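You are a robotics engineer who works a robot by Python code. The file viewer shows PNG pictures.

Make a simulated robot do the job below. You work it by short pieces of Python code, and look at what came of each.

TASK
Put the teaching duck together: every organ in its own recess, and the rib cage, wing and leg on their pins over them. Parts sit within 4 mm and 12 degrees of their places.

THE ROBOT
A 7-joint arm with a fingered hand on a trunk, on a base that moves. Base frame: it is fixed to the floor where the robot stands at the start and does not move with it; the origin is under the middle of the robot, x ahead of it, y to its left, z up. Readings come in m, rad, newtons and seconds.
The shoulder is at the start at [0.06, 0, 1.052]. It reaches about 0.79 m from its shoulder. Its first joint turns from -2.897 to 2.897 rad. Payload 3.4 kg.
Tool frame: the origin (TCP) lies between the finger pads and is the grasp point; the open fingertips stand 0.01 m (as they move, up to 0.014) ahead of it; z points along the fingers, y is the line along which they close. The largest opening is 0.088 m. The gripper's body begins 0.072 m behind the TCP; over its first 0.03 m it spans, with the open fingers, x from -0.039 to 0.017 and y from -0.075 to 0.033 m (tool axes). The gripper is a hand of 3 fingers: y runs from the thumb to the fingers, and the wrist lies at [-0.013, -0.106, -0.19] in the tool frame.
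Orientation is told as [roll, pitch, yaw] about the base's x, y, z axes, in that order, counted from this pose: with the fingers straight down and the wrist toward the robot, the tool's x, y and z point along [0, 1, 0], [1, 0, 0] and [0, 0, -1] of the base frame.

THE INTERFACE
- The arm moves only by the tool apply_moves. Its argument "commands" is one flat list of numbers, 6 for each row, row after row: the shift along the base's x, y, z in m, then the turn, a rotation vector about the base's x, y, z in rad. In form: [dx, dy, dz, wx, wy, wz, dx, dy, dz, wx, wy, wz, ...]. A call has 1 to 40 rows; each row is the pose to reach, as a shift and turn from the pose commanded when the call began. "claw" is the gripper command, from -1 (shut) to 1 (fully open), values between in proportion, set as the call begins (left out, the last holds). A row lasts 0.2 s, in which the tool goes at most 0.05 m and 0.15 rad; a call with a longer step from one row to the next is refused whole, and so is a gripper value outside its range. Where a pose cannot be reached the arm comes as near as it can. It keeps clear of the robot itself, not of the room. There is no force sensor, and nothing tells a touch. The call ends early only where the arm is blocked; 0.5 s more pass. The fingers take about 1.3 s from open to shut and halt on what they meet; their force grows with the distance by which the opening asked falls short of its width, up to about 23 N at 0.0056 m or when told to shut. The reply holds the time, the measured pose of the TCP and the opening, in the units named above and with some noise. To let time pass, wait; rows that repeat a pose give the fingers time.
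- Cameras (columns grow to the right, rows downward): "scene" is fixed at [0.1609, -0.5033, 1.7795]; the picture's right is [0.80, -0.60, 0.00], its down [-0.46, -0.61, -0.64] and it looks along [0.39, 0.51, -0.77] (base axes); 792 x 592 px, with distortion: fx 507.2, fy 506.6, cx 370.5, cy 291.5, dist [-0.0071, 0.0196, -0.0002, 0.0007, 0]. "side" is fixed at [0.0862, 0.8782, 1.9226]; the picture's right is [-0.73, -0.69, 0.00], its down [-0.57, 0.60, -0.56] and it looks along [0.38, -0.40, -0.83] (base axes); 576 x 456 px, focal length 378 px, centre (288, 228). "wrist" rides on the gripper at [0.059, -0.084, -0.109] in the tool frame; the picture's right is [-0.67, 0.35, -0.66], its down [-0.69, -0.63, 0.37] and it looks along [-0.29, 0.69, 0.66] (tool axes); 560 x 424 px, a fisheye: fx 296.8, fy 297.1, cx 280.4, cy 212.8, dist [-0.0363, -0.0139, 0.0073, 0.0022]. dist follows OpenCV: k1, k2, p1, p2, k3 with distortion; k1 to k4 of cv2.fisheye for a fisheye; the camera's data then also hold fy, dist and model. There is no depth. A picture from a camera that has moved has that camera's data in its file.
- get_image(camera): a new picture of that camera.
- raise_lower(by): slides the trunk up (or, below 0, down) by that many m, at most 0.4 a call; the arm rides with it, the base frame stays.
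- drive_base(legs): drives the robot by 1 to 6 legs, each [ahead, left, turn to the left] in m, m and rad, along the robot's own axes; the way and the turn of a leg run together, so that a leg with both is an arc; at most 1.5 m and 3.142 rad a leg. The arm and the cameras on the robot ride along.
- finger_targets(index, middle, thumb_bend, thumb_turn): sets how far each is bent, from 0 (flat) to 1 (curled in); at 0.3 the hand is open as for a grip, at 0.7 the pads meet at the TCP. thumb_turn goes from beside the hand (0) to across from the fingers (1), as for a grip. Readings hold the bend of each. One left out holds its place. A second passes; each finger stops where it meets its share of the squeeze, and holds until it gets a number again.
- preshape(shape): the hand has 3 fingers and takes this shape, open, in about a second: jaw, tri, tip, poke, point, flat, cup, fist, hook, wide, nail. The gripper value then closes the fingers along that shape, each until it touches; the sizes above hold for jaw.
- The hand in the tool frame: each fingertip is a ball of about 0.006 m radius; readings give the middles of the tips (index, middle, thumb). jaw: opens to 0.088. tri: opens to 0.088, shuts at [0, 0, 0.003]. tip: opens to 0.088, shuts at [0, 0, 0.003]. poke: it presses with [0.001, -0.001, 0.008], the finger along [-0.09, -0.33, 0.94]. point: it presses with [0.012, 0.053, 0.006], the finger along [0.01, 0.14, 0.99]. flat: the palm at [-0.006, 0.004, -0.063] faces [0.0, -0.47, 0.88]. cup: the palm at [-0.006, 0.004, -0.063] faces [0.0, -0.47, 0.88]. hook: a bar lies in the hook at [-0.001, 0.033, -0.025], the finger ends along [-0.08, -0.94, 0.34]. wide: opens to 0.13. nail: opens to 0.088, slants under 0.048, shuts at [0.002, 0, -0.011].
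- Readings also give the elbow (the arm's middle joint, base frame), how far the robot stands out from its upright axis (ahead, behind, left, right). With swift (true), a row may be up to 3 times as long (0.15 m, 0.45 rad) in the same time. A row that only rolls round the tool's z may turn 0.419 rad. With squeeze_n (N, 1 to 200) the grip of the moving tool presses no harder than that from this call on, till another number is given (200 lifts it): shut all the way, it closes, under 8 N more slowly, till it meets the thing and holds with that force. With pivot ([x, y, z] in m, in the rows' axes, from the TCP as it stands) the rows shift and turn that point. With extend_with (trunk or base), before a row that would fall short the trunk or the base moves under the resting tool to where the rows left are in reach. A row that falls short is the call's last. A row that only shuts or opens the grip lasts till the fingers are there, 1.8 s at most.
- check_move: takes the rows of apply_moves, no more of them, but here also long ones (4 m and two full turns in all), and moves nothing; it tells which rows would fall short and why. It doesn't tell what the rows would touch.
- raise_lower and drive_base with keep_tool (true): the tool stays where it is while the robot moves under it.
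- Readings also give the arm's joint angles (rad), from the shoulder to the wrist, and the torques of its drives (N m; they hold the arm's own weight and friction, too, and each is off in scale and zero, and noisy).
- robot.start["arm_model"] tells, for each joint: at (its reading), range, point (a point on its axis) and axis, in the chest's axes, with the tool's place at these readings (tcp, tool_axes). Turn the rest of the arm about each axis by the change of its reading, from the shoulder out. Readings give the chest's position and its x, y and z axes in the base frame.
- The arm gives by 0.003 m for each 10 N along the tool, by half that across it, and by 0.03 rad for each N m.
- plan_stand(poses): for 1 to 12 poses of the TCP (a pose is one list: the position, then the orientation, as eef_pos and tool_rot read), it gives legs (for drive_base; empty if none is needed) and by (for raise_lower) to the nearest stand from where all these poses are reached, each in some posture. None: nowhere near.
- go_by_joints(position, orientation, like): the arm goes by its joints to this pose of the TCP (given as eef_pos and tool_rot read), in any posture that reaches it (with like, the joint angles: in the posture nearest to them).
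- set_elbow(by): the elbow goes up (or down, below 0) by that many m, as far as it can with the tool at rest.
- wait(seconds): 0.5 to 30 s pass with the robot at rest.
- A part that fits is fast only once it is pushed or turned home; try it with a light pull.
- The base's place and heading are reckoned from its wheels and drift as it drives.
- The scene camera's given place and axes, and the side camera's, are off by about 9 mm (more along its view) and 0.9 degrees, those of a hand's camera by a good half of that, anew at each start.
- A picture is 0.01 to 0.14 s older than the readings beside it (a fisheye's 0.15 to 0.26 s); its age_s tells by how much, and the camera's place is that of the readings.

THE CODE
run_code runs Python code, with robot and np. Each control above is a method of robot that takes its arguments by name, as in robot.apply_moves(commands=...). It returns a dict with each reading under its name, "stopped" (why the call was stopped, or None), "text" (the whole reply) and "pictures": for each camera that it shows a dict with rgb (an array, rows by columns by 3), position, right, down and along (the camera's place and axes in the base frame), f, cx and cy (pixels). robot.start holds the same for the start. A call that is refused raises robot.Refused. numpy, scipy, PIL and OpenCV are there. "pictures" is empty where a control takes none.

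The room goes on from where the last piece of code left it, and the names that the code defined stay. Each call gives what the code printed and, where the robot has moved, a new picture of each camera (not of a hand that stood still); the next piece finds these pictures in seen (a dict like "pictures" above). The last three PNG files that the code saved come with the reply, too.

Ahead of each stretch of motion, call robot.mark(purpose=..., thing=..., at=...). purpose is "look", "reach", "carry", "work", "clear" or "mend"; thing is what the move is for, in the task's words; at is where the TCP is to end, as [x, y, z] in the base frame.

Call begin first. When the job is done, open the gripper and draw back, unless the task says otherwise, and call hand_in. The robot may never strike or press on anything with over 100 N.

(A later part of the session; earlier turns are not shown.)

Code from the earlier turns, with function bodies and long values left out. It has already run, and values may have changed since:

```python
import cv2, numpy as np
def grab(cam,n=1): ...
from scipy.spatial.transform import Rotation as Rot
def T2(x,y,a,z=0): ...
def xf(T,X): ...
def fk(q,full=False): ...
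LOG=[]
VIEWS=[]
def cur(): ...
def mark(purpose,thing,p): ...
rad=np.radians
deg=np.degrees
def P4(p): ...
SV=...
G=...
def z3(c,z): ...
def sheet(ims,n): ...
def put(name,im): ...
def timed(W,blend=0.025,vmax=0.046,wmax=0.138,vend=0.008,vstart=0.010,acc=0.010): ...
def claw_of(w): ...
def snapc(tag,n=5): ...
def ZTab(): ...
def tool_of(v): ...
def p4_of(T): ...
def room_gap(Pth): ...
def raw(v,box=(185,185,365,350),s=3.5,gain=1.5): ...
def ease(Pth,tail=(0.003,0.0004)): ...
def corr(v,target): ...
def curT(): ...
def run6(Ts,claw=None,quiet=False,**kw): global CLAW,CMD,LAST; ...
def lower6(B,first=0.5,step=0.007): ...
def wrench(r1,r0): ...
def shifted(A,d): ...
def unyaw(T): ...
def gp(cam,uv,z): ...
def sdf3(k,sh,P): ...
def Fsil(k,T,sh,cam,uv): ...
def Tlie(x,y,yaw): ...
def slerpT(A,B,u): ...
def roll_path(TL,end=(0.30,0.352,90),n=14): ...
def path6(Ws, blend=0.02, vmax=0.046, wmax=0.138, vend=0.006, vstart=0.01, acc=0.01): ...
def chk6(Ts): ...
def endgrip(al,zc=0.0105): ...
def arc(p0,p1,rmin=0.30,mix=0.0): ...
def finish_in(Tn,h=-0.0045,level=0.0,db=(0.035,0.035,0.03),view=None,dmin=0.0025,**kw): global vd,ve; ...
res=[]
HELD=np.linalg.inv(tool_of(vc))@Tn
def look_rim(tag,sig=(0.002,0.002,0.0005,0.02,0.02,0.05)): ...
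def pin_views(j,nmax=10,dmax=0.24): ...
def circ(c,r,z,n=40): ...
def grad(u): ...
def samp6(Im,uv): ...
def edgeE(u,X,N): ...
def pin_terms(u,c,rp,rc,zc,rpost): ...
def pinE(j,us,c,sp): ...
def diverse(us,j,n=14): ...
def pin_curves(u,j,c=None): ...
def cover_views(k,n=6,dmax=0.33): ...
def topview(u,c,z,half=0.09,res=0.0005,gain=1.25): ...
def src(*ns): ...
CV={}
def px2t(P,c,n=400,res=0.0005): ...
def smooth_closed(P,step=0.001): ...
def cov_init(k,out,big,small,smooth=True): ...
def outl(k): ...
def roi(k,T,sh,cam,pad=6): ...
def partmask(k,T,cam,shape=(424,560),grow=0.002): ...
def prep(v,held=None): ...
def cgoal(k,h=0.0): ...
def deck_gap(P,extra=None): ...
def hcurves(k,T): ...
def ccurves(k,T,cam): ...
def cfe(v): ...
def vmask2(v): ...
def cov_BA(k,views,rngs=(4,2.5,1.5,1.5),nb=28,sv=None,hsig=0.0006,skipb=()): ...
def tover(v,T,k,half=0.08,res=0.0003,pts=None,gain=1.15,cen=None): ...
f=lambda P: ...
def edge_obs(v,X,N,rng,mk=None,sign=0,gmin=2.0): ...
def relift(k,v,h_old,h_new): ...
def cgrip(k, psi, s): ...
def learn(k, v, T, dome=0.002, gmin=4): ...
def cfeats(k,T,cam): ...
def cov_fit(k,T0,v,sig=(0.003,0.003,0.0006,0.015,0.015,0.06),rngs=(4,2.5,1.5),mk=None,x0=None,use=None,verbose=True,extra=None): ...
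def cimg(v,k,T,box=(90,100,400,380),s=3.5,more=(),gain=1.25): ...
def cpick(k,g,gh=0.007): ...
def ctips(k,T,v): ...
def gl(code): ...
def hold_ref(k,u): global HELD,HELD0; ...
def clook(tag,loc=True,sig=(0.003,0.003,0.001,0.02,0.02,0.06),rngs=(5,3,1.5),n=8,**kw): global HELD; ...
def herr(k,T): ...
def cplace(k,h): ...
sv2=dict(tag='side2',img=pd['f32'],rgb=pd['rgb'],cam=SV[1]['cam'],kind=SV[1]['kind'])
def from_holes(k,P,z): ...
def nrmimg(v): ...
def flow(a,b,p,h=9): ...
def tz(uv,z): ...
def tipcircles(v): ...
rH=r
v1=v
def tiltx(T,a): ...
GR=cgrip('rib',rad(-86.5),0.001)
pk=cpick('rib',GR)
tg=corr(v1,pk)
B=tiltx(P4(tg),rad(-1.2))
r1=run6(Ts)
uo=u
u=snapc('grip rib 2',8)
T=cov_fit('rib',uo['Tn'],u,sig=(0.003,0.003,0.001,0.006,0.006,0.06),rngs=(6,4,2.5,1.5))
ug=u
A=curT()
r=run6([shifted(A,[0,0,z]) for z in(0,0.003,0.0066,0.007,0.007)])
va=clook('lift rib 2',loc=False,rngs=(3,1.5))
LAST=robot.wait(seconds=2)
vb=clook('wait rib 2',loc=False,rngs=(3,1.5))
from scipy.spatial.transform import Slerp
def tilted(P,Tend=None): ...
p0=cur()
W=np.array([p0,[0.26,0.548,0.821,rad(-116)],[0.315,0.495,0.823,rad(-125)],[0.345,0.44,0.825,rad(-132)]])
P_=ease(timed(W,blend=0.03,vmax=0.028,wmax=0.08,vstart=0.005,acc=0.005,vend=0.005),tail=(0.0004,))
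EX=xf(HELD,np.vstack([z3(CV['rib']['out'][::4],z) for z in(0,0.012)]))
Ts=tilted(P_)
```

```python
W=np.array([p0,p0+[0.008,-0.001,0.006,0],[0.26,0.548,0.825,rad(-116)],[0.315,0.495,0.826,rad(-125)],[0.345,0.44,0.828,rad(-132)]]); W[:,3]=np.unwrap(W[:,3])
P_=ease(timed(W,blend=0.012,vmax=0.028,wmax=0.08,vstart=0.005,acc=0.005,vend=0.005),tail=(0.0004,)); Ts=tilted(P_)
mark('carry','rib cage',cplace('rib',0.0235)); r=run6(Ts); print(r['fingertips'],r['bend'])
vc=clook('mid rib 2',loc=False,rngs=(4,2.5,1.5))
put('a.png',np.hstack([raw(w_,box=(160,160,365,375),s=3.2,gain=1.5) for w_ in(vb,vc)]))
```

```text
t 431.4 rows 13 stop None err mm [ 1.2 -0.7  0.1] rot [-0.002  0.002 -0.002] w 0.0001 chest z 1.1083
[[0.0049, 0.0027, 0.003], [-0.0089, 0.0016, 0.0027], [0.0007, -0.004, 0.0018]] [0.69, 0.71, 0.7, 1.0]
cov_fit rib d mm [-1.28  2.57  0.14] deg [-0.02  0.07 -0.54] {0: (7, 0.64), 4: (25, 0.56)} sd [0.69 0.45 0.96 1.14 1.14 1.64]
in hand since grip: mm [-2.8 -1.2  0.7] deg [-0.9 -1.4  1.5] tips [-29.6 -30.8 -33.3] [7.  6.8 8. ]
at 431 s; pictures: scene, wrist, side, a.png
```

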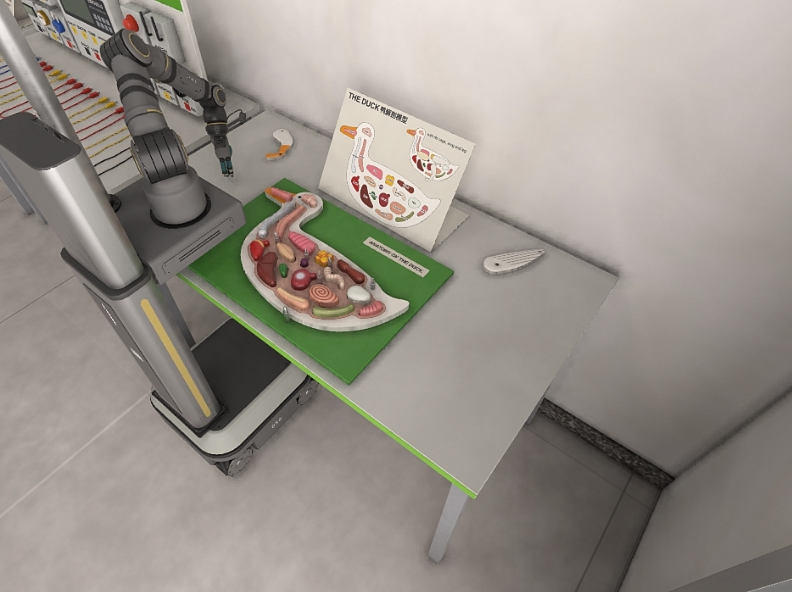

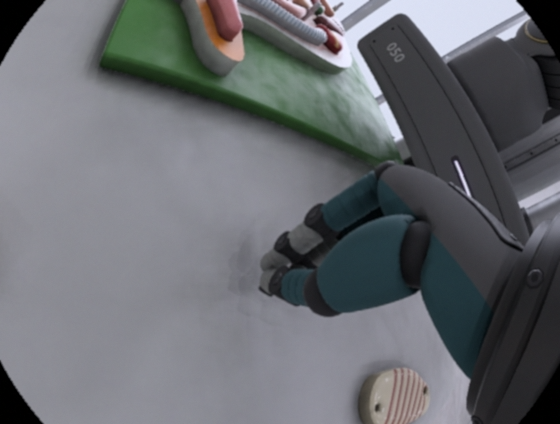

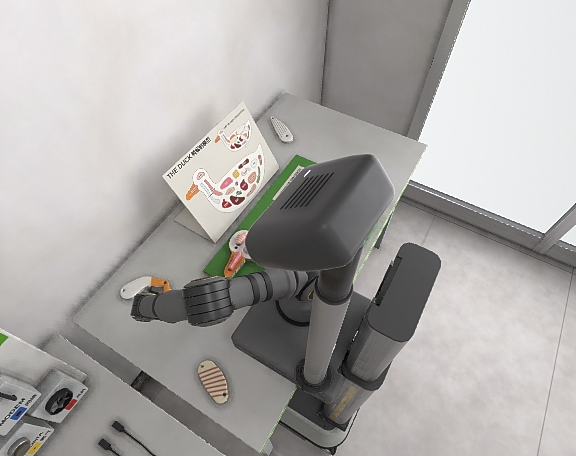

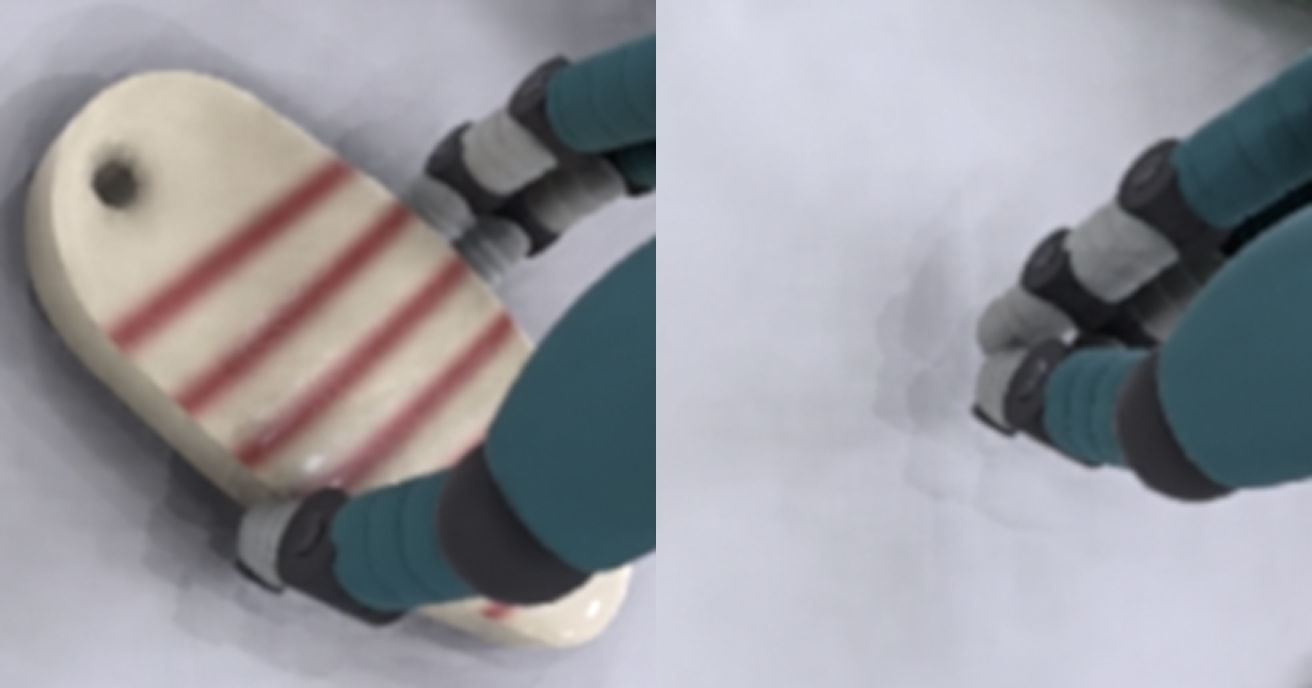

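```python
pd=grab('side',8); sv3=dict(tag='side3',img=pd['f32'],rgb=pd['rgb'],cam=SV[1]['cam'],kind=SV[1]['kind'])
put('a.png',np.hstack([topview(sv2,(0.19,0.567),0.812,0.11,0.0004,1.0),topview(sv3,(0.19,0.567),0.812,0.11,0.0004,1.0)]))
print(LAST['text'])
for d_ in LOG[-11:]: print({k_:(np.round(v_,3).tolist() if hasattr(v_,'__len__') and not isinstance(v_,str) else v_) for k_,v_ in d_.items() if k_ in('t','time','tau','joint torques','torques','width','w','claw')})
print(LOG[-1].keys())
cands=[(w_['i'],w_['tag'],round(w_['tips'][2,1]*1e3,1),round(w_['tips'][0,1]*1e3,1),round(w_['claw'],2)) for w_ in VIEWS if 'tips' in w_ and 0.029<-w_['tips'][2,1]<0.038]; print(cands)
```

```text
time: 431.4
eef_pos: [0.5804, 0.7591, 0.8281]
tool_rot: [-0.001, -0.024, -2.086]
width: 0.0001
shape: jaw
bend: [0.69, 0.71, 0.7, 1.0]
fingertips: [[0.0049, 0.0027, 0.003], [-0.0089, 0.0016, 0.0027], [0.0007, -0.004, 0.0018]]
joint angles: [-1.175, 0.965, -0.642, 1.763, 0.38, 1.267, 2.639]
joint torques: [0.13, -9.72, -3.68, -2.28, -0.29, 0.55, 0.06]
elbow: [0.4189, 0.7746, 1.2344]
joints allow a turn about the tool's z of: [1.047, -2.269]
trunk travel left (down, up): [-0.582, 0.008]
robot x, y, heading: [0.3004, 0.5396, 0.228]
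stands out: [0.454, 0.279, 0.299, 0.276]
chest position: [0.2992, 0.5391, 1.1083]
chest axes: [[0.9753, 0.2208, 0.0003], [-0.2208, 0.9753, -0.0012], [-0.0006, 0.0011, 1.0]]
{'time': 400.6, 'width': 0.0556, 'joint torques': [0.79, -11.78, -5.85, -2.25, 0.53, -0.23, 0.04], 'claw': -1}
{'time': 408.1, 'width': 0.0793, 'joint torques': [0.34, -9.95, -1.88, -2.38, -0.22, 0.57, 0.01], 'claw': 0.8181818181818183}
{'time': 409.3, 'width': 0.0793, 'joint torques': [0.53, -9.44, -1.57, -2.59, -0.11, 0.56, 0.01], 'claw': 0.8181818181818183}
{'time': 410.9, 'width': 0.0537, 'joint torques': [0.34, -9.79, -1.69, -2.35, -0.13, 0.69, 0.05], 'claw': -1}
{'time': 412.0, 'width': 0.0526, 'joint torques': [-0.07, -10.39, -1.87, -2.79, -0.24, 0.87, 0.09], 'claw': -1}
{'time': 417.8, 'width': 0.0001, 'joint torques': [-0.16, -7.35, -4.41, -1.86, -0.43, 0.29, 0.06], 'claw': -1}
{'time': 422.9, 'width': 0.0728, 'joint torques': [0.91, -9.38, -2.5, -2.33, -0.16, 0.52, -0.01], 'claw': 0.6363636363636362}
{'time': 424.2, 'width': 0.0728, 'joint torques': [0.83, -9.78, -2.35, -2.02, -0.11, 0.33, -0.02], 'claw': 0.6363636363636362}
{'time': 425.0, 'width': 0.0575, 'joint torques': [0.05, -9.65, -2.09, -1.56, -0.13, 0.54, 0.03], 'claw': -1}
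{'time': 426.2, 'width': 0.0546, 'joint torques': [0.25, -10.87, -2.71, -2.63, -0.22, 0.88, 0.08], 'claw': -1}
{'time': 431.4, 'width': 0.0001, 'joint torques': [0.13, -9.72, -3.68, -2.28, -0.29, 0.55, 0.06], 'claw': -1}
dict_keys(['stopped', 'time', 'eef_pos', 'tool_rot', 'width', 'shape', 'bend', 'fingertips', 'joint angles', 'joint torques', 'elbow', "joints allow a turn about the tool's z of", 'trunk travel left (down, up)', 'robot x, y, heading', 'stands out', 'chest position', 'chest axes', 'cmd', 'claw', 'stand'])
[(4, 'hover heart', np.float64(-34.3), np.float64(35.0), 0.3), (9, 'hover provent', np.float64(-32.0), np.float64(32.1), 0.16), (28, 'grip gizzard', np.float64(-32.1), np.float64(22.1), -1), (29, 'over gizzard', np.float64(-33.7), np.float64(20.6), -1), (30, 'in gizzard', np.float64(-33.5), np.float64(20.6), -1), (31, 'seat gizzard', np.float64(-36.0), np.float64(35.0), 0.34), (33, 'grip egg', np.float64(-34.5), np.float64(33.2), -1), (34, 'over egg', np.float64(-33.1), np.float64(31.3), -1), (35, 'in egg', np.float64(-32.7), np.float64(31.3), -1), (36, 'seat egg', np.float64(-36.9), np.float64(34.6), 0.34), (37, 'hover ovary', np.float64(-36.0), np.float64(33.6), 0.3), (65, 'hover lung', np.float64(-35.1), np.float64(34.8), 0.3), (101, 'R4', np.float64(-35.5), np.float64(35.6), 0.35), (102, 'hover brain', np.float64(-35.5), np.float64(35.6), 0.35), (116, 'grip gut', np.float64(-30.5), np.float64(23.3), -1), (117, 'over gut', np.float64(-31.2), np.float64(21.4), -1), (118, 'in gut', np.float64(-31.9), np.float64(21.9), -1), (119, 'in gut', np.float64(-31.6), np.float64(21.9), -1), (120, 'seat gut', np.float64(-32.0), np.float64(26.9), -1), (128, 'grip cloaca', np.float64(-34.2), np.float64(31.0), -1), (129, 'lifted cloaca', np.float64(-34.2), np.float64(31.0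), -1), (130, 'over cloaca', np.float64(-33.1), np.float64(29.2), -1), (131, 'over cloaca', np.float64(-33.1), np.float64(29.2), -1), (132, 'in cloaca', np.float64(-33.1), np.float64(29.2), -1), (133, 'seat cloaca', np.float64(-36.4), np.float64(33.5), -1), (136, 'grip rib', np.float64(-31.8), np.float64(34.2), -1), (137, 'lift rib', np.float64(-30.8), np.float64(33.9), -1), (141, 'grip rib 2', np.float64(-37.2), np.float64(34.4), -1), (142, 'lift rib 2', np.float64(-33.5), np.float64(30.7), -1), (143, 'wait rib 2', np.float64(-33.5), np.float64(30.7), -1)]
at 431 s; pictures: a.png
```

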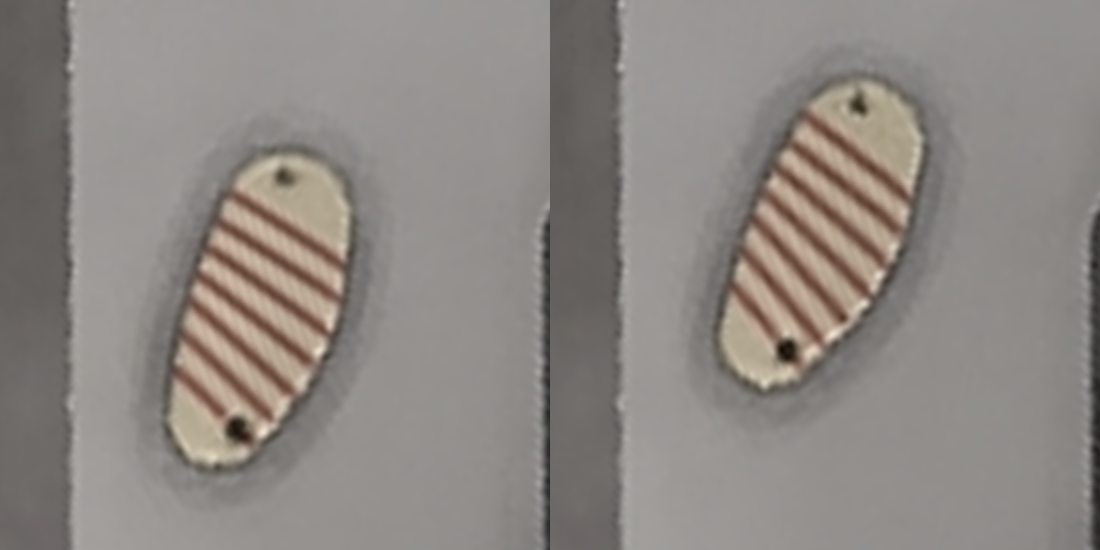

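```python
def jac_z(d_):
    q=np.array(d_['joint angles']); T,Ps,As=fk(q,True); return np.cross(As,T[:3,3]-Ps)[:,2]
prev=None
for i,d_ in enumerate(LOG):
    if prev is not None and 'joint torques' in d_ and d_['stand']==prev['stand']:
        dp=np.array(d_['eef_pos'])-np.array(prev['eef_pos'])
        if np.linalg.norm(dp[:2])<0.004 and 0.004<dp[2]<0.04:
            dt=np.array(d_['joint torques'])-np.array(prev['joint torques']); Jz=jac_z(d_)
            print(i,d_['time'],'w',prev['width'],d_['width'],'dz %.0f'%(dp[2]*1e3),'dtau',dt[[1,2,3,4,5]].round(2),'lever',Jz[[1,2,3,4,5]].round(2),'N by j6 %.1f'%(dt[5]/Jz[5]))
    prev=d_
# gravity model of the empty hand for joints 5, 6, 7
def wfe(d_):
    q=np.array(d_['joint angles']); T,Ps,As=fk(q,True); R=T[:3,:3]; g=np.array([0,0,1.]); out=[]
    for j in(4,5): out.append(np.r_[np.cross(As[j],T[:3,3]-Ps[j])@g,[np.cross(As[j],R[:,a])@g for a in range(3)],np.cross(As[j],As[6])@g,1])
    return out
Lg=[d_ for d_ in LOG if 'joint torques' in d_]; X6=np.array([wfe(d_)[1] for d_ in Lg]); y6=np.array([d_['joint torques'][5] for d_ in Lg]); emp=np.array([d_['claw']>-0.99 or d_['width']<0.002 for d_ in Lg])
w6=np.linalg.lstsq(X6[emp],y6[emp],rcond=1e-3)[0]; res=y6-X6@w6; print('empty sd',res[emp].std())
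print([(d_['time'],round(d_['width']*1e3),round(e_/x_[0],1)) for d_,e_,x_,m_ in zip(Lg,res,X6,emp) if not m_ and abs(x_[0])>0.06])
```

```text
Traceback (most recent call last):
  File "code204", line 5, in <module>
    if prev is not None and 'joint torques' in d_ and d_['stand']==prev['stand']:
                                                      ~~^^^^^^^^^
KeyError: 'stand'
at 431 s; pictures: none, as the robot has not moved
```

```python
prev=None
for i,d_ in enumerate(LOG):
    if prev is not None and 'joint torques' in d_ and d_.get('stand')==prev.get('stand'):
        dp=np.array(d_['eef_pos'])-np.array(prev['eef_pos'])
        if np.linalg.norm(dp[:2])<0.004 and 0.004<dp[2]<0.04:
            dt=np.array(d_['joint torques'])-np.array(prev['joint torques']); Jz=jac_z(d_)
            print(i,d_['time'],'w',prev['width'],d_['width'],'dz %.0f'%(dp[2]*1e3),'dtau',dt[[1,2,3,4,5]].round(2),'lever',Jz[[1,2,3,4,5]].round(2),'N by j6 %.1f'%(dt[5]/Jz[5]))
    prev=d_
def wfe(d_):
    q=np.array(d_['joint angles']); T,Ps,As=fk(q,True); R=T[:3,:3]; g=np.array([0,0,1.]); out=[]
    for j in(4,5): out.append(np.r_[np.cross(As[j],T[:3,3]-Ps[j])@g,[np.cross(As[j],R[:,a])@g for a in range(3)],np.cross(As[j],As[6])@g,1])
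    return out
Lg=[d_ for d_ in LOG if 'joint torques' in d_ and 'claw' in d_]; X6=np.array([wfe(d_)[1] for d_ in Lg]); y6=np.array([d_['joint torques'][5] for d_ in Lg]); emp=np.array([d_['claw']>-0.99 or d_['width']<0.002 for d_ in Lg])
w6=np.linalg.lstsq(X6[emp],y6[emp],rcond=1e-3)[0]; res=y6-X6@w6; print('empty sd',res[emp].std())
print([(d_['time'],round(d_['width']*1e3),round(float(e_/x_[0]),1)) for d_,e_,x_,m_ in zip(Lg,res,X6,emp) if not m_ and abs(x_[0])>0.06])
```

```text
10 29.6 w 0.0315 0.0403 dz 34 dtau [ 0.34  0.51 -0.82  0.14 -0.05] lever [-0.33  0.32 -0.15  0.09  0.  ] N by j6 -14.2
16 48.0 w 0.0237 0.0311 dz 34 dtau [-0.04  0.18 -0.62  0.04  0.11] lever [-0.35  0.27 -0.11  0.09  0.05] N by j6 2.2
22 63.4 w 0.0131 0.0124 dz 5 dtau [-3.19  3.51 -0.24  1.06  0.6 ] lever [-0.33  0.22 -0.09  0.06  0.09] N by j6 7.0
25 68.3 w 0.0125 0.0221 dz 36 dtau [ 0.14  0.03 -0.38 -0.03 -0.05] lever [-0.33  0.21 -0.1   0.06  0.09] N by j6 -0.6
31 86.8 w 0.0067 0.0144 dz 35 dtau [-0.15 -0.27  0.19 -0.03  0.04] lever [-0.49  0.28 -0.25  0.06 -0.05] N by j6 -0.8
37 103.4 w 0.0405 0.0609 dz 34 dtau [0.55 0.13 0.05 0.16 0.63] lever [-0.13  0.26 -0.11  0.07  0.01] N by j6 72.5
43 118.3 w 0.0514 0.0579 dz 34 dtau [ 0.2  -0.02 -0.36  0.    0.09] lever [-0.15  0.25 -0.1   0.08  0.03] N by j6 2.8
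49 136.2 w 0.0329 0.0417 dz 34 dtau [-2.2   0.48 -2.28  0.05 -0.75] lever [-0.3  -0.2  -0.24  0.01 -0.09] N by j6 8.6
55 152.6 w 0.0069 0.0173 dz 32 dtau [-0.02 -1.03 -0.7   0.02 -0.2 ] lever [-0.17 -0.2  -0.2   0.01 -0.08] N by j6 2.5
75 185.3 w 0.0162 0.0245 dz 31 dtau [0.01 2.06 0.11 0.28 0.01] lever [-0.2   0.42 -0.05  0.04 -0.09] N by j6 -0.1
81 202.4 w 0.0314 0.0404 dz 36 dtau [-0.22 -0.05 -0.78  0.03  0.22] lever [-0.17  0.33  0.01  0.11  0.01] N by j6 18.1
91 222.5 w 0.0116 0.018 dz 40 dtau [-0.57  0.5  -0.36  0.15  0.17] lever [-0.24  0.3  -0.01  0.09  0.05] N by j6 3.5
97 240.6 w 0.015 0.0223 dz 36 dtau [-0.49 -0.03  0.   -0.06  0.08] lever [-0.3  -0.08 -0.12 -0.03  0.1 ] N by j6 0.8
108 275.5 w 0.082 0.082 dz 36 dtau [ 0.13 -0.22 -0.71 -0.11  0.1 ] lever [-0.12 -0.38 -0.02 -0.08  0.04] N by j6 2.7
112 283.1 w 0.0176 0.0155 dz 13 dtau [-0.57 -0.17  0.29  0.01 -0.06] lever [-0.44  0.03 -0.2   0.06 -0.08] N by j6 0.8
115 290.2 w 0.016 0.0232 dz 35 dtau [-0.38  0.91  0.18 -0.04  0.07] lever [-0.46 -0.05 -0.3   0.02 -0.06] N by j6 -1.1
121 306.9 w 0.0379 0.0433 dz 36 dtau [ 0.74  0.26 -0.6  -0.03 -0.09] lever [-0.24 -0.11 -0.09 -0.03 -0.1 ] N by j6 0.9
130 326.4 w 0.0349 0.0354 dz 33 dtau [-0.14 -0.29 -0.46 -0.1  -0.21] lever [-0.31 -0.1  -0.11 -0.01 -0.11] N by j6 2.0
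137 342.4 w 0.0124 0.0181 dz 37 dtau [-1.3  -0.61 -1.3   0.21 -0.7 ] lever [-0.43 -0.12 -0.14  0.04 -0.1 ] N by j6 7.0
155 390.7 w 0.0526 0.0526 dz 10 dtau [-0.02  0.4  -0.64 -0.1   0.01] lever [-0.15 -0.25 -0.1   0.01  0.02] N by j6 0.4
159 400.6 w 0.0521 0.0556 dz 34 dtau [ 0.09 -0.45 -0.06 -0.11  0.15] lever [-0.48 -0.21 -0.13  0.09 -0.05] N by j6 -3.0
163 412.0 w 0.0537 0.0526 dz 15 dtau [-0.6  -0.18 -0.44 -0.11  0.18] lever [-0.26 -0.08 -0.07 -0.03  0.1 ] N by j6 1.8
168 426.2 w 0.0575 0.0546 dz 6 dtau [-1.22 -0.62 -1.07 -0.09  0.34] lever [-0.27 -0.1  -0.07 -0.03  0.1 ] N by j6 3.3
empty sd 0.08483316324183267
[(21.4, 33, 0.0), (61.0, 12, 0.9), (62.4, 13, -4.6), (63.4, 12, 2.4), (64.2, 12, 2.8), (65.8, 12, 1.5), (127.1, 34, 0.3), (132.4, 32, 1.3), (133.8, 33, -9.3), (148.3, 8, 1.1), (150.0, 7, -4.1), (152.6, 17, -1.7), (170.3, 17, -0.1), (171.4, 17, 1.7), (172.6, 17, -15.7), (173.7, 17, -9.2), (174.6, 17, -0.5), (175.1, 17, -0.2), (176.2, 18, -4.3), (177.0, 18, -5.8), (177.9, 16, -0.1), (178.8, 17, 1.7), (179.5, 17, -0.2), (181.0, 17, -3.0), (181.9, 17, -13.3), (182.6, 16, -1.6), (185.3, 24, -1.3), (237.2, 15, 1.5), (238.4, 15, -0.4), (240.6, 22, 0.4), (251.6, 15, -0.3), (266.0, 73, -3.0), (282.1, 18, 0.2), (283.1, 16, 1.2), (286.9, 16, 1.9), (287.9, 16, -1.4), (290.2, 23, -2.0), (299.5, 39, 1.5), (302.9, 38, 0.3), (304.2, 38, 0.1), (306.9, 43, 0.9), (321.8, 35, 0.9), (322.7, 35, -0.6), (323.8, 35, -0.9), (326.4, 35, 1.1), (338.5, 12, -0.3), (339.4, 12, -0.7), (340.1, 12, -6.0), (342.4, 18, 1.0), (357.6, 37, 1.3), (358.6, 38, -0.5), (359.3, 38, -0.1), (362.1, 45, -0.2), (371.2, 16, 1.6), (377.3, 15, 0.0), (378.2, 15, -0.5), (379.5, 15, -0.1), (382.0, 19, 0.8), (410.9, 54, 1.5), (412.0, 53, 3.3), (425.0, 58, -0.2), (426.2, 55, 3.1)]
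at 431 s; pictures: none, as the robot has not moved
```

```python
import linecache,re
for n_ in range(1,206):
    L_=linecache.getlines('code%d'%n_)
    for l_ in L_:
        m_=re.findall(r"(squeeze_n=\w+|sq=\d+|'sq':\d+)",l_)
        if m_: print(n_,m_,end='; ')
print()
ids=[9,34,130,137,143,141]
put('a.png',sheet([raw(VIEWS[i],box=(215,160,400,370),s=2.4,gain=1.7) for i in ids],3))
```

```text
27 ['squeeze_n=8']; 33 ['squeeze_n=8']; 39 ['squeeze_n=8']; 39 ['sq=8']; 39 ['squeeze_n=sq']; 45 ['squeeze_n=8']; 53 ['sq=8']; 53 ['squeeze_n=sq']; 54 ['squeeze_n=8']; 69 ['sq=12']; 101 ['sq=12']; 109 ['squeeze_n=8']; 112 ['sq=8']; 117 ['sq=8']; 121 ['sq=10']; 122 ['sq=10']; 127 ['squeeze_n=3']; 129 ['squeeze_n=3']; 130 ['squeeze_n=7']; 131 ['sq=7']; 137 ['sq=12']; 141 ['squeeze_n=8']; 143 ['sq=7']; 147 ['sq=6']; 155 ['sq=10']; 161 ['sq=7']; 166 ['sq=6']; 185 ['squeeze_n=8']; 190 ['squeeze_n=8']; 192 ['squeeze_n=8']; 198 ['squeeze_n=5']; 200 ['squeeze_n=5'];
at 431 s; pictures: a.png
```

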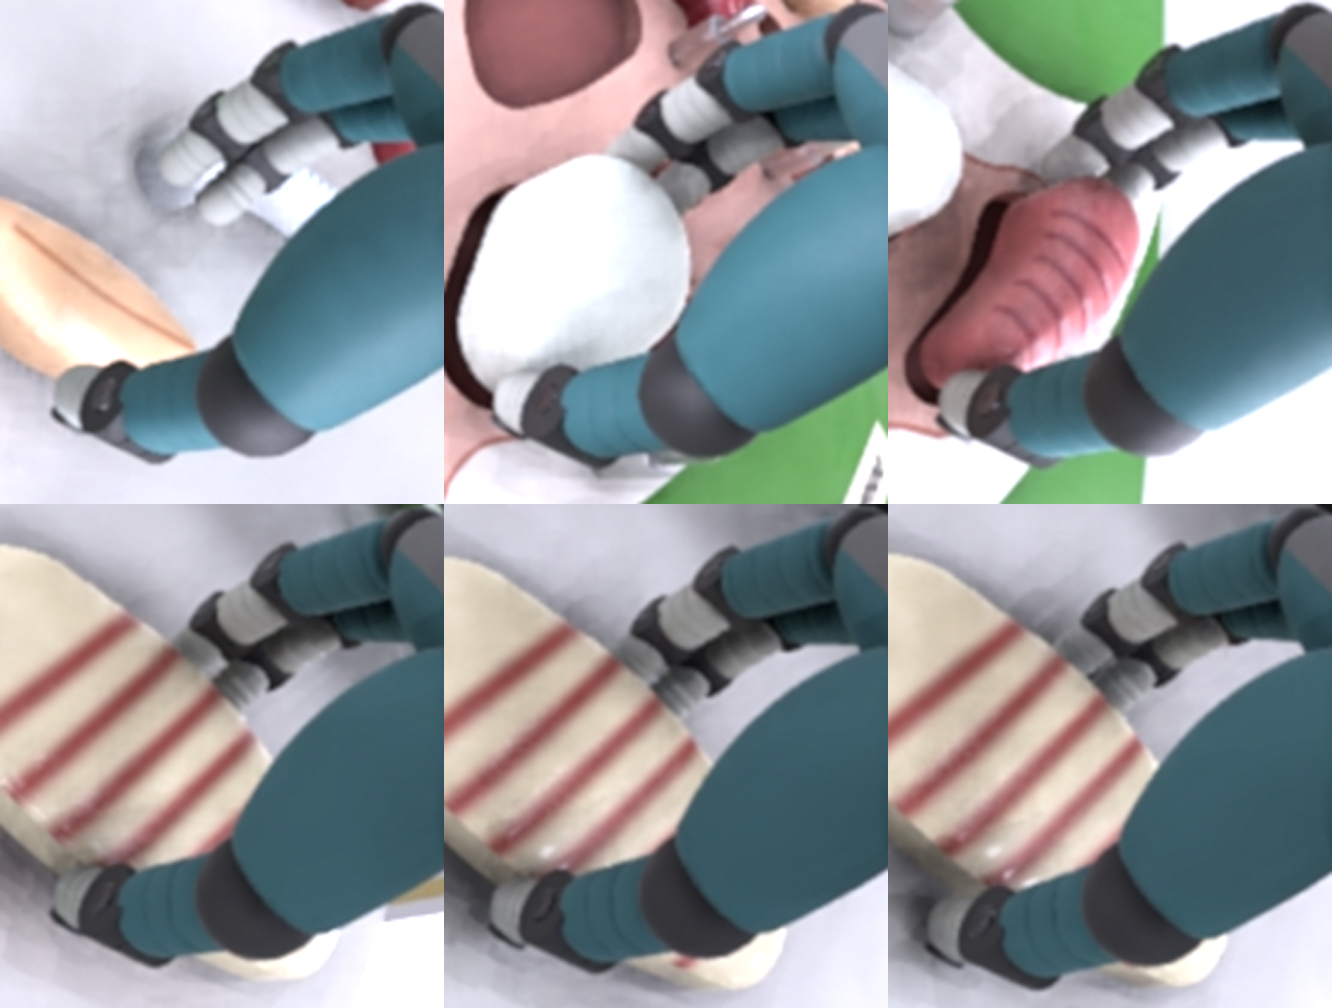

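```python
Hn=px2t([(787-550,350),(858-550,103)],(0.19,0.567),550,0.0004); Tn=from_holes('rib',Hn,ZTab()-0.0004); Tn=T2(Tn[0,3]+0.0005,Tn[1,3]+0.0007,np.arctan2(Tn[1,0],Tn[0,0])+rad(1.0),Tn[2,3]); CV['rib']['T']=Tn
GR=cgrip('rib',rad(-85.8),0.003); print(GR); pk=cpick('rib',GR); pk[2]=0.834; print(pk,deg(pk[3]))
p0=cur(); W=np.array([p0,[0.325,0.485,0.845,rad(-126)],[0.27,0.54,0.848,rad(-118)],[pk[0]+0.004,pk[1],0.846,pk[3]],pk]); W[:,3]=np.unwrap(W[:,3])
P_=ease(timed(W,blend=0.015)); Ts=tilted(P_); print(len(P_),deck_gap(P_),chk6(Ts)[:22]); assert chk6(Ts).startswith('every')
mark('mend','rib cage',pk); rH=run6(Ts,claw=claw_of(0.070),squeeze_n=200); print(rH['fingertips'])
v=snapc('hover rib 3',8); prep(v); CV['rib']['tex']=learn('rib',v1,v1['Tn'])
T=cov_fit('rib',CV['rib']['T'],v,sig=(0.003,0.003,0.002,0.004,0.004,0.06),rngs=(7,5,3,1.5,1.5)); v2=v; print(T[:3,3],*ctips('rib',T,v))
put('a.png',cimg(v,'rib',T,box=(120,150,380,390),s=3))
```

```text
{'psi': np.float64(-1.4974924982111346), 's': 0.003, 'xy': array([ 0.003 , -0.0005]), 'w': np.float64(0.05778711850917416), 'dy': np.float64(2.4531268579576493e-05), 'ang': array([ 3.6018, -3.7466, -0.9191]), 'y': array([ 0.0349,  0.0349, -0.0349])}
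[ 0.2108  0.5659  0.834  -1.9873] -113.86251924784433
10 0.028 every row is in reach

t 434.0 rows 10 stop None err mm [ 0.2 -1.1 -0.5] rot [ 0.001 -0.     0.001] w 0.0687 chest z 1.1088
[[0.005, 0.0403, 0.0034], [-0.0089, 0.0413, 0.0036], [0.0004, -0.0413, 0.0029]]
cov_fit rib d mm [ 0.14 -0.86  0.31] deg [-0.13  0.15 -0.68] {0: (207, 0.25), 1: (51, 0.41), 3: (16, 0.13), 4: (712, 0.35)} sd [0.07 0.07 0.14 0.14 0.12 0.1 ]
[0.2088 0.5678 0.8007] [6.1 7.3 5.6] [30.2 30.  29.2]
at 434 s; pictures: scene, wrist, side, a.png
```

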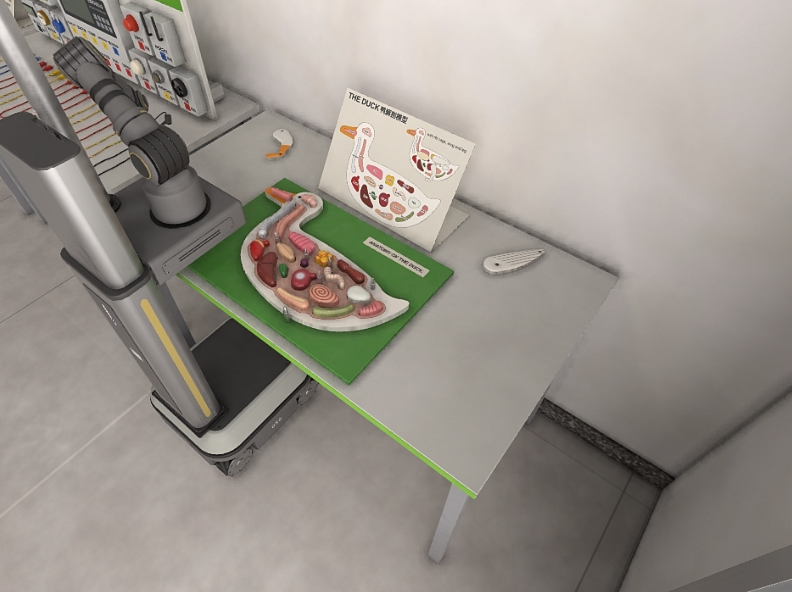

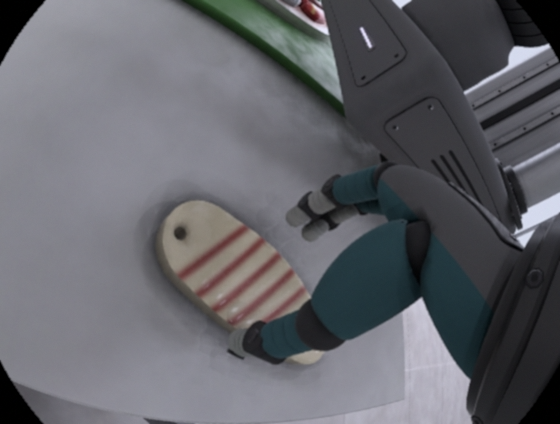

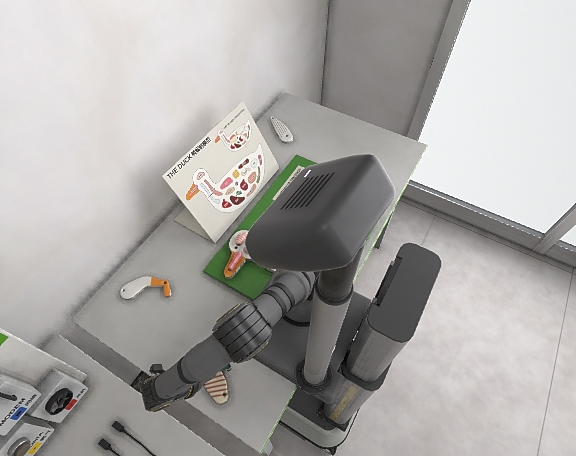

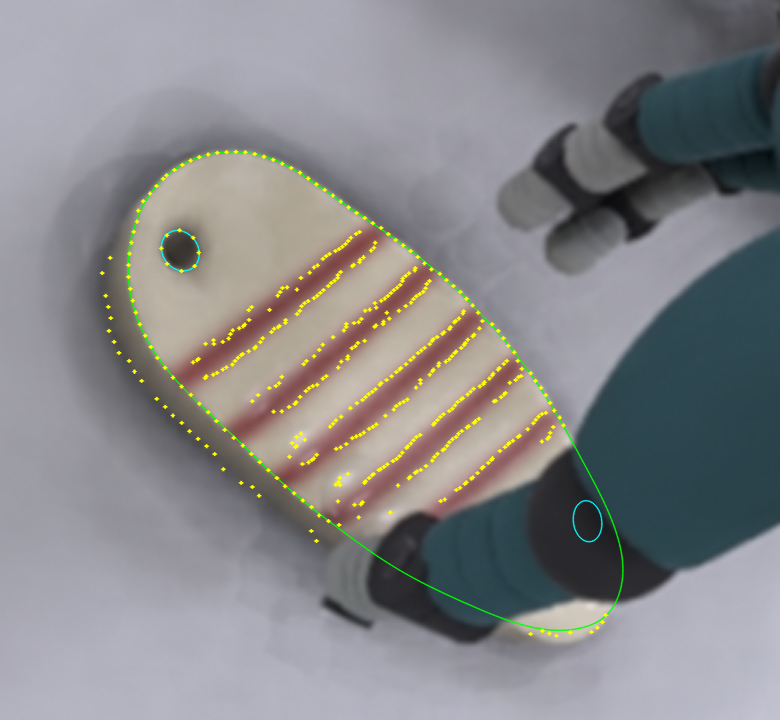

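```python
T=v2['Tn']; CV['rib']['T']=T2(T[0,3],T[1,3],np.arctan2(T[1,0],T[0,0]),T[2,3]); pk=cpick('rib',GR); tg=corr(v2,pk); tg[2]=cur()[2]-0.0243
B=tiltx(P4(tg),rad(-0.9)); Ts=lower6(B); mark('mend','rib cage',tg); r1=run6(Ts); print(wrench(r1,rH)[0],r1['fingertips'])
u=snapc('open rib 3',6); prep(u,('rib',CV['rib']['T']))
T=cov_fit('rib',CV['rib']['T'],u,sig=(0.003,0.003,0.002,0.006,0.006,0.02),rngs=(4,2.5,1.5)); print('tips',*ctips('rib',T,u)); uo=u
r2=run6([curT()]*3,claw=-1,squeeze_n=200); print(r2['fingertips'],r2['bend'],wrench(r2,r1)[0],r2['joint torques'])
u=snapc('grip rib 3',8); prep(u,('rib',CV['rib']['T']))
T=cov_fit('rib',uo['Tn'],u,sig=(0.003,0.003,0.001,0.01,0.01,0.06),rngs=(6,4,2.5,1.5)); print('tips',*ctips('rib',T,u)); ug=u
put('a.png',np.hstack([raw(w_,box=(160,160,365,375),s=3.2,gain=1.5) for w_ in(uo,ug)]))
```

```text
t 435.4 rows 5 stop None err mm [-0.4 -1.1  0.7] rot [-0.005 -0.002  0.004] w 0.0687 chest z 1.1088
[ 0.1 -0.3  1.4] [[0.005, 0.0403, 0.0034], [-0.0089, 0.0413, 0.0036], [0.0004, -0.0413, 0.0029]]
cov_fit rib d mm [ 0.01  0.55 -0.02] deg [-0.09  0.11 -0.17] {0: (183, 0.3), 1: (55, 0.49), 3: (16, 0.32), 4: (578, 0.5)} sd [0.07 0.07 0.12 0.13 0.13 0.1 ]
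tips [6.6 7.7 5.2] [6.4 6.2 5.4]
t 437.0 rows 3 stop None err mm [-0.7 -0.8  0.4] rot [-0.003 -0.002 -0.002] w 0.0466 chest z 1.1088
[[0.0042, 0.029, 0.0033], [-0.0089, 0.03, 0.0029], [0.0001, -0.0342, 0.002]] [0.49, 0.48, 0.5, 1.0] [0.6 1.3 0.5] [0.34, -9.2, -2.22, -2.1, -0.12, 0.7, 0.05]
cov_fit rib d mm [-0.38  0.97  0.72] deg [-0.13  0.18 -0.83] {0: (174, 0.31), 1: (67, 0.33), 3: (16, 0.46), 4: (465, 0.5)} sd [0.07 0.07 0.12 0.15 0.14 0.1 ]
tips [-4.  -2.9 -2.6] [6.5 6.8 7. ]
at 437 s; pictures: scene, wrist, side, a.png
```

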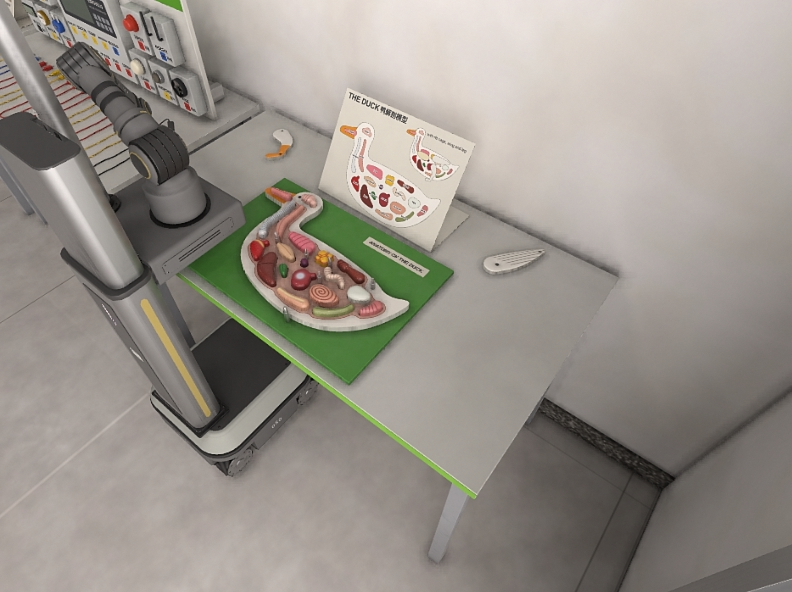

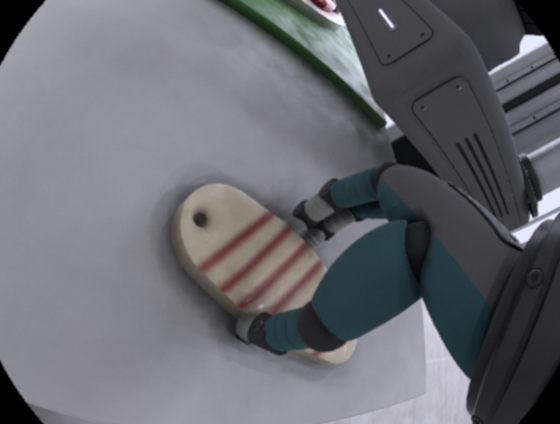

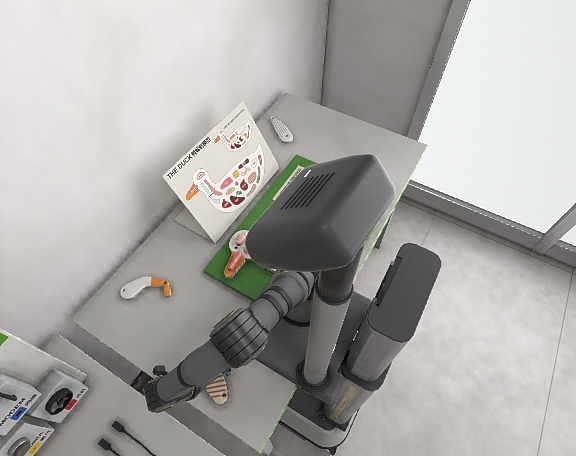

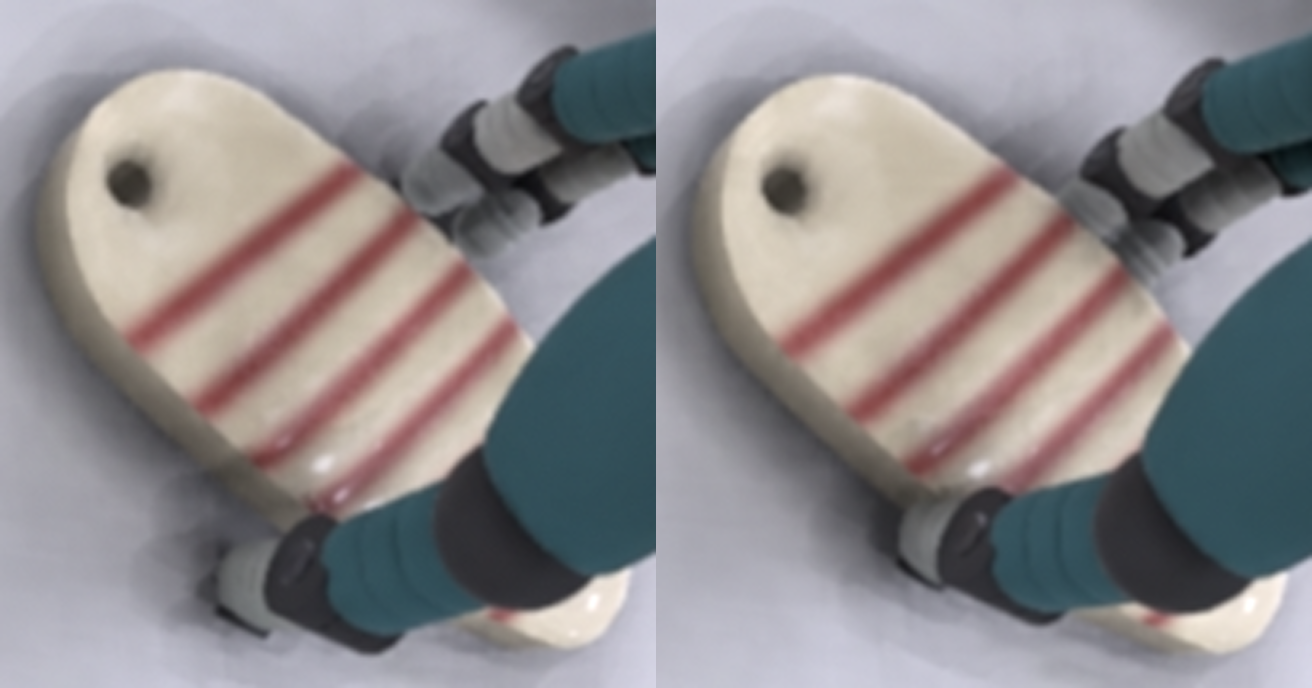

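```python
hold_ref('rib',ug); A=curT(); dirn=np.array([0.89,-0.45,0])
Ts=[shifted(A,dirn*s+[0,0,z]) for s,z in((0,0.003),(0.001,0.007),(0.006,0.009),(0.014,0.009),(0.0195,0.009),(0.02,0.009))]
mark('carry','rib cage',cplace('rib',0.0235)); r=run6(Ts); print(r['fingertips'],r['bend'],r['joint torques'])
va=clook('step rib 3',loc=False,rngs=(5,3,1.5))
put('a.png',np.hstack([raw(w_,box=(160,160,365,375),s=3.2,gain=1.5) for w_ in(ug,va)]))
```

```text
t 438.9 rows 6 stop None err mm [-0.1 -0.2 -1. ] rot [-0.004 -0.001 -0.005] w 0.046 chest z 1.1088
[[0.0042, 0.029, 0.0033], [-0.0086, 0.0313, 0.0031], [0.0003, -0.0332, 0.0023]] [0.49, 0.48, 0.51, 1.0] [-0.14, -10.88, -2.9, -2.36, -0.22, 0.73, 0.07]
cov_fit rib d mm [ 0.05 -0.19 -0.25] deg [-0.09  0.85 -0.42] {0: (179, 0.33), 1: (72, 0.2), 3: (16, 0.42), 4: (438, 0.43)} sd [0.07 0.06 0.12 0.15 0.14 0.1 ]
in hand since grip: mm [-0.1  0.3  0.3] deg [-0.4 -0.7  0.4] tips [-4.3 -1.8 -3.4] [6.6 6.6 7.2]
at 439 s; pictures: scene, wrist, side, a.png
```

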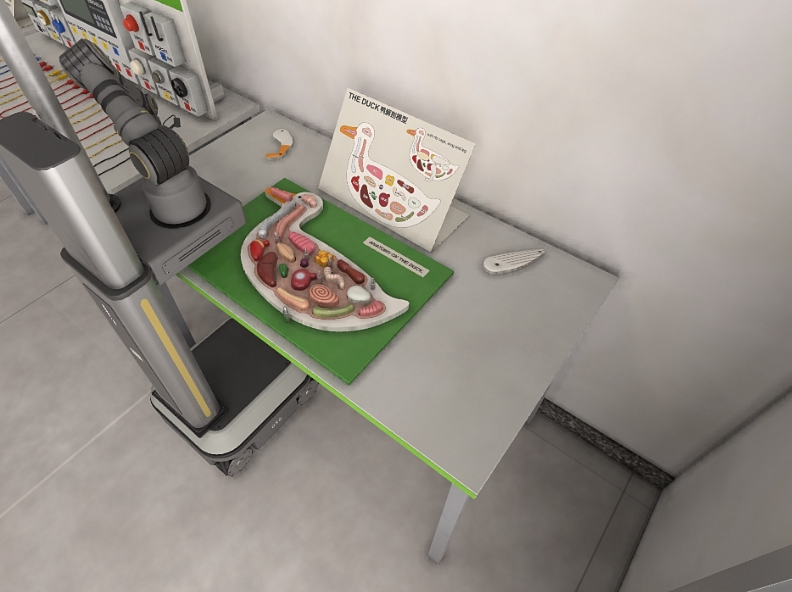

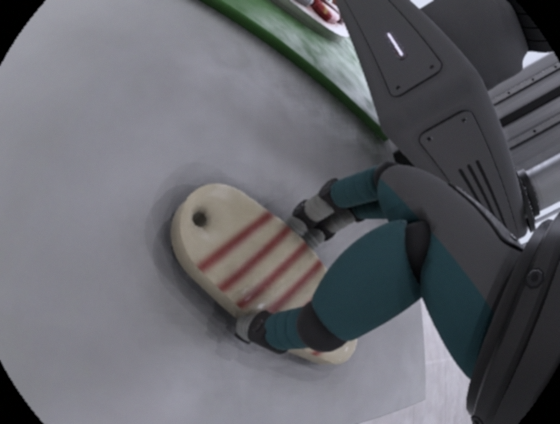

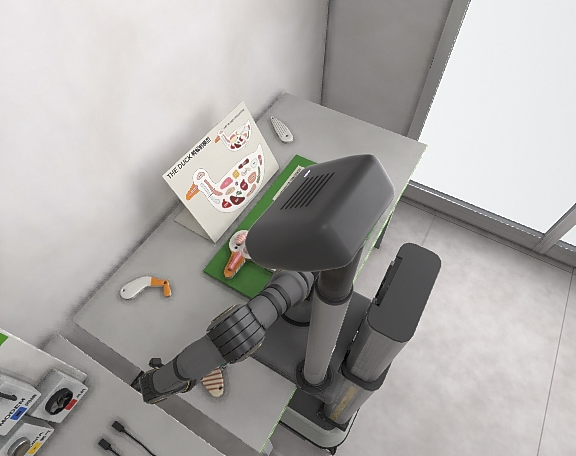

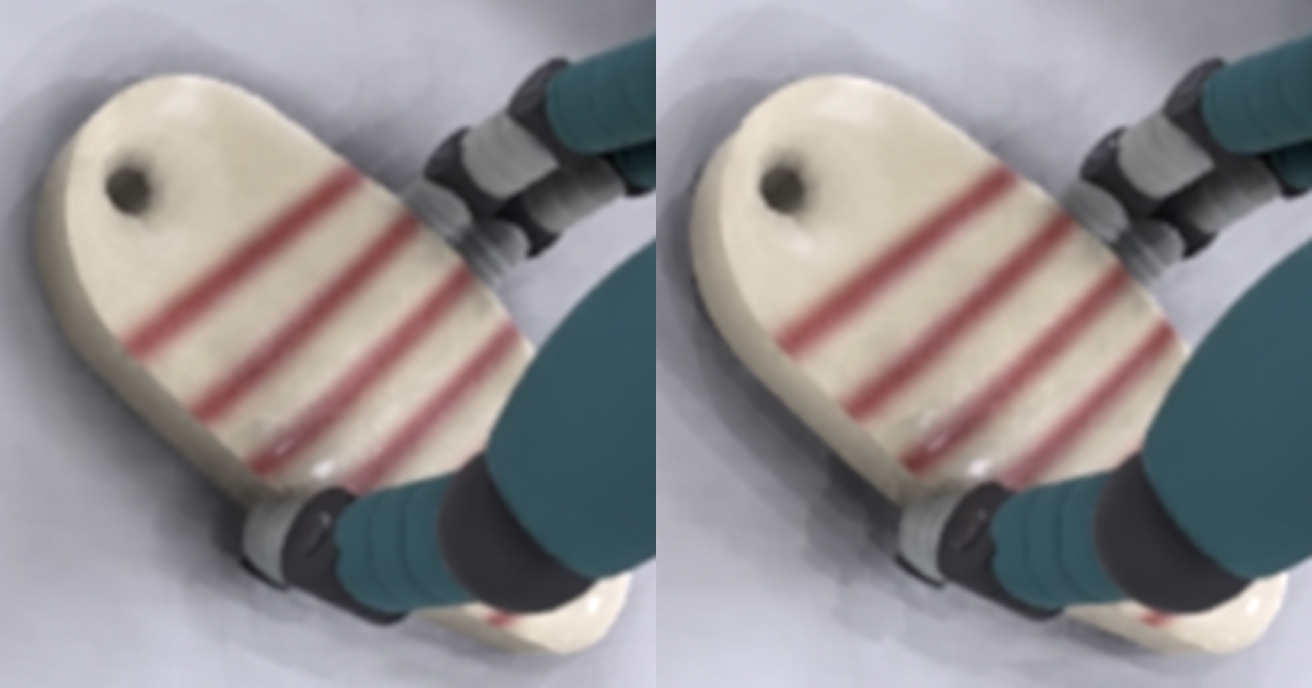

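```python
p0=cur(); print(p0)
W=np.array([p0,[0.265,0.538,0.823,rad(-119)],[0.315,0.49,0.824,rad(-126)],[0.345,0.435,0.826,rad(-133)]]); W[:,3]=np.unwrap(W[:,3])
P_=ease(timed(W,blend=0.015,vmax=0.024,wmax=0.07,vstart=0.005,acc=0.004,vend=0.005),tail=(0.0004,)); Ts=tilted(P_); print(len(P_),deck_gap(P_,EX))
r=run6(Ts); print(r['fingertips'],r['bend'],r['joint torques'])
vc=clook('mid rib 3',loc=False,rngs=(5,3,1.5))
put('a.png',np.hstack([raw(w_,box=(160,160,365,375),s=3.2,gain=1.5) for w_ in(va,vc)]))
```

```text
[ 0.2284  0.5566  0.8187 -1.9998]
12 0.031
t 441.5 rows 12 stop None err mm [-0.7 -0.8 -0.3] rot [-0.     0.     0.006] w 0.0456 chest z 1.109
[[0.0042, 0.029, 0.0033], [-0.0086, 0.0313, 0.0031], [-0.0008, -0.0327, 0.0018]] [0.49, 0.48, 0.51, 1.0] [0.52, -9.58, -4.06, -2.49, -0.42, 0.78, 0.06]
cov_fit rib d mm [-0.53  0.23 -0.24] deg [0.18 0.42 0.87] {0: (172, 0.36), 1: (70, 0.22), 3: (16, 0.36), 4: (376, 0.62)} sd [0.08 0.05 0.13 0.14 0.18 0.1 ]
in hand since grip: mm [-0.7  0.5  0.5] deg [-0.6 -1.2 -0.5] tips [-4.3 -2.1 -3.7] [6.8 6.7 8.1]
at 442 s; pictures: scene, wrist, side, a.png
```

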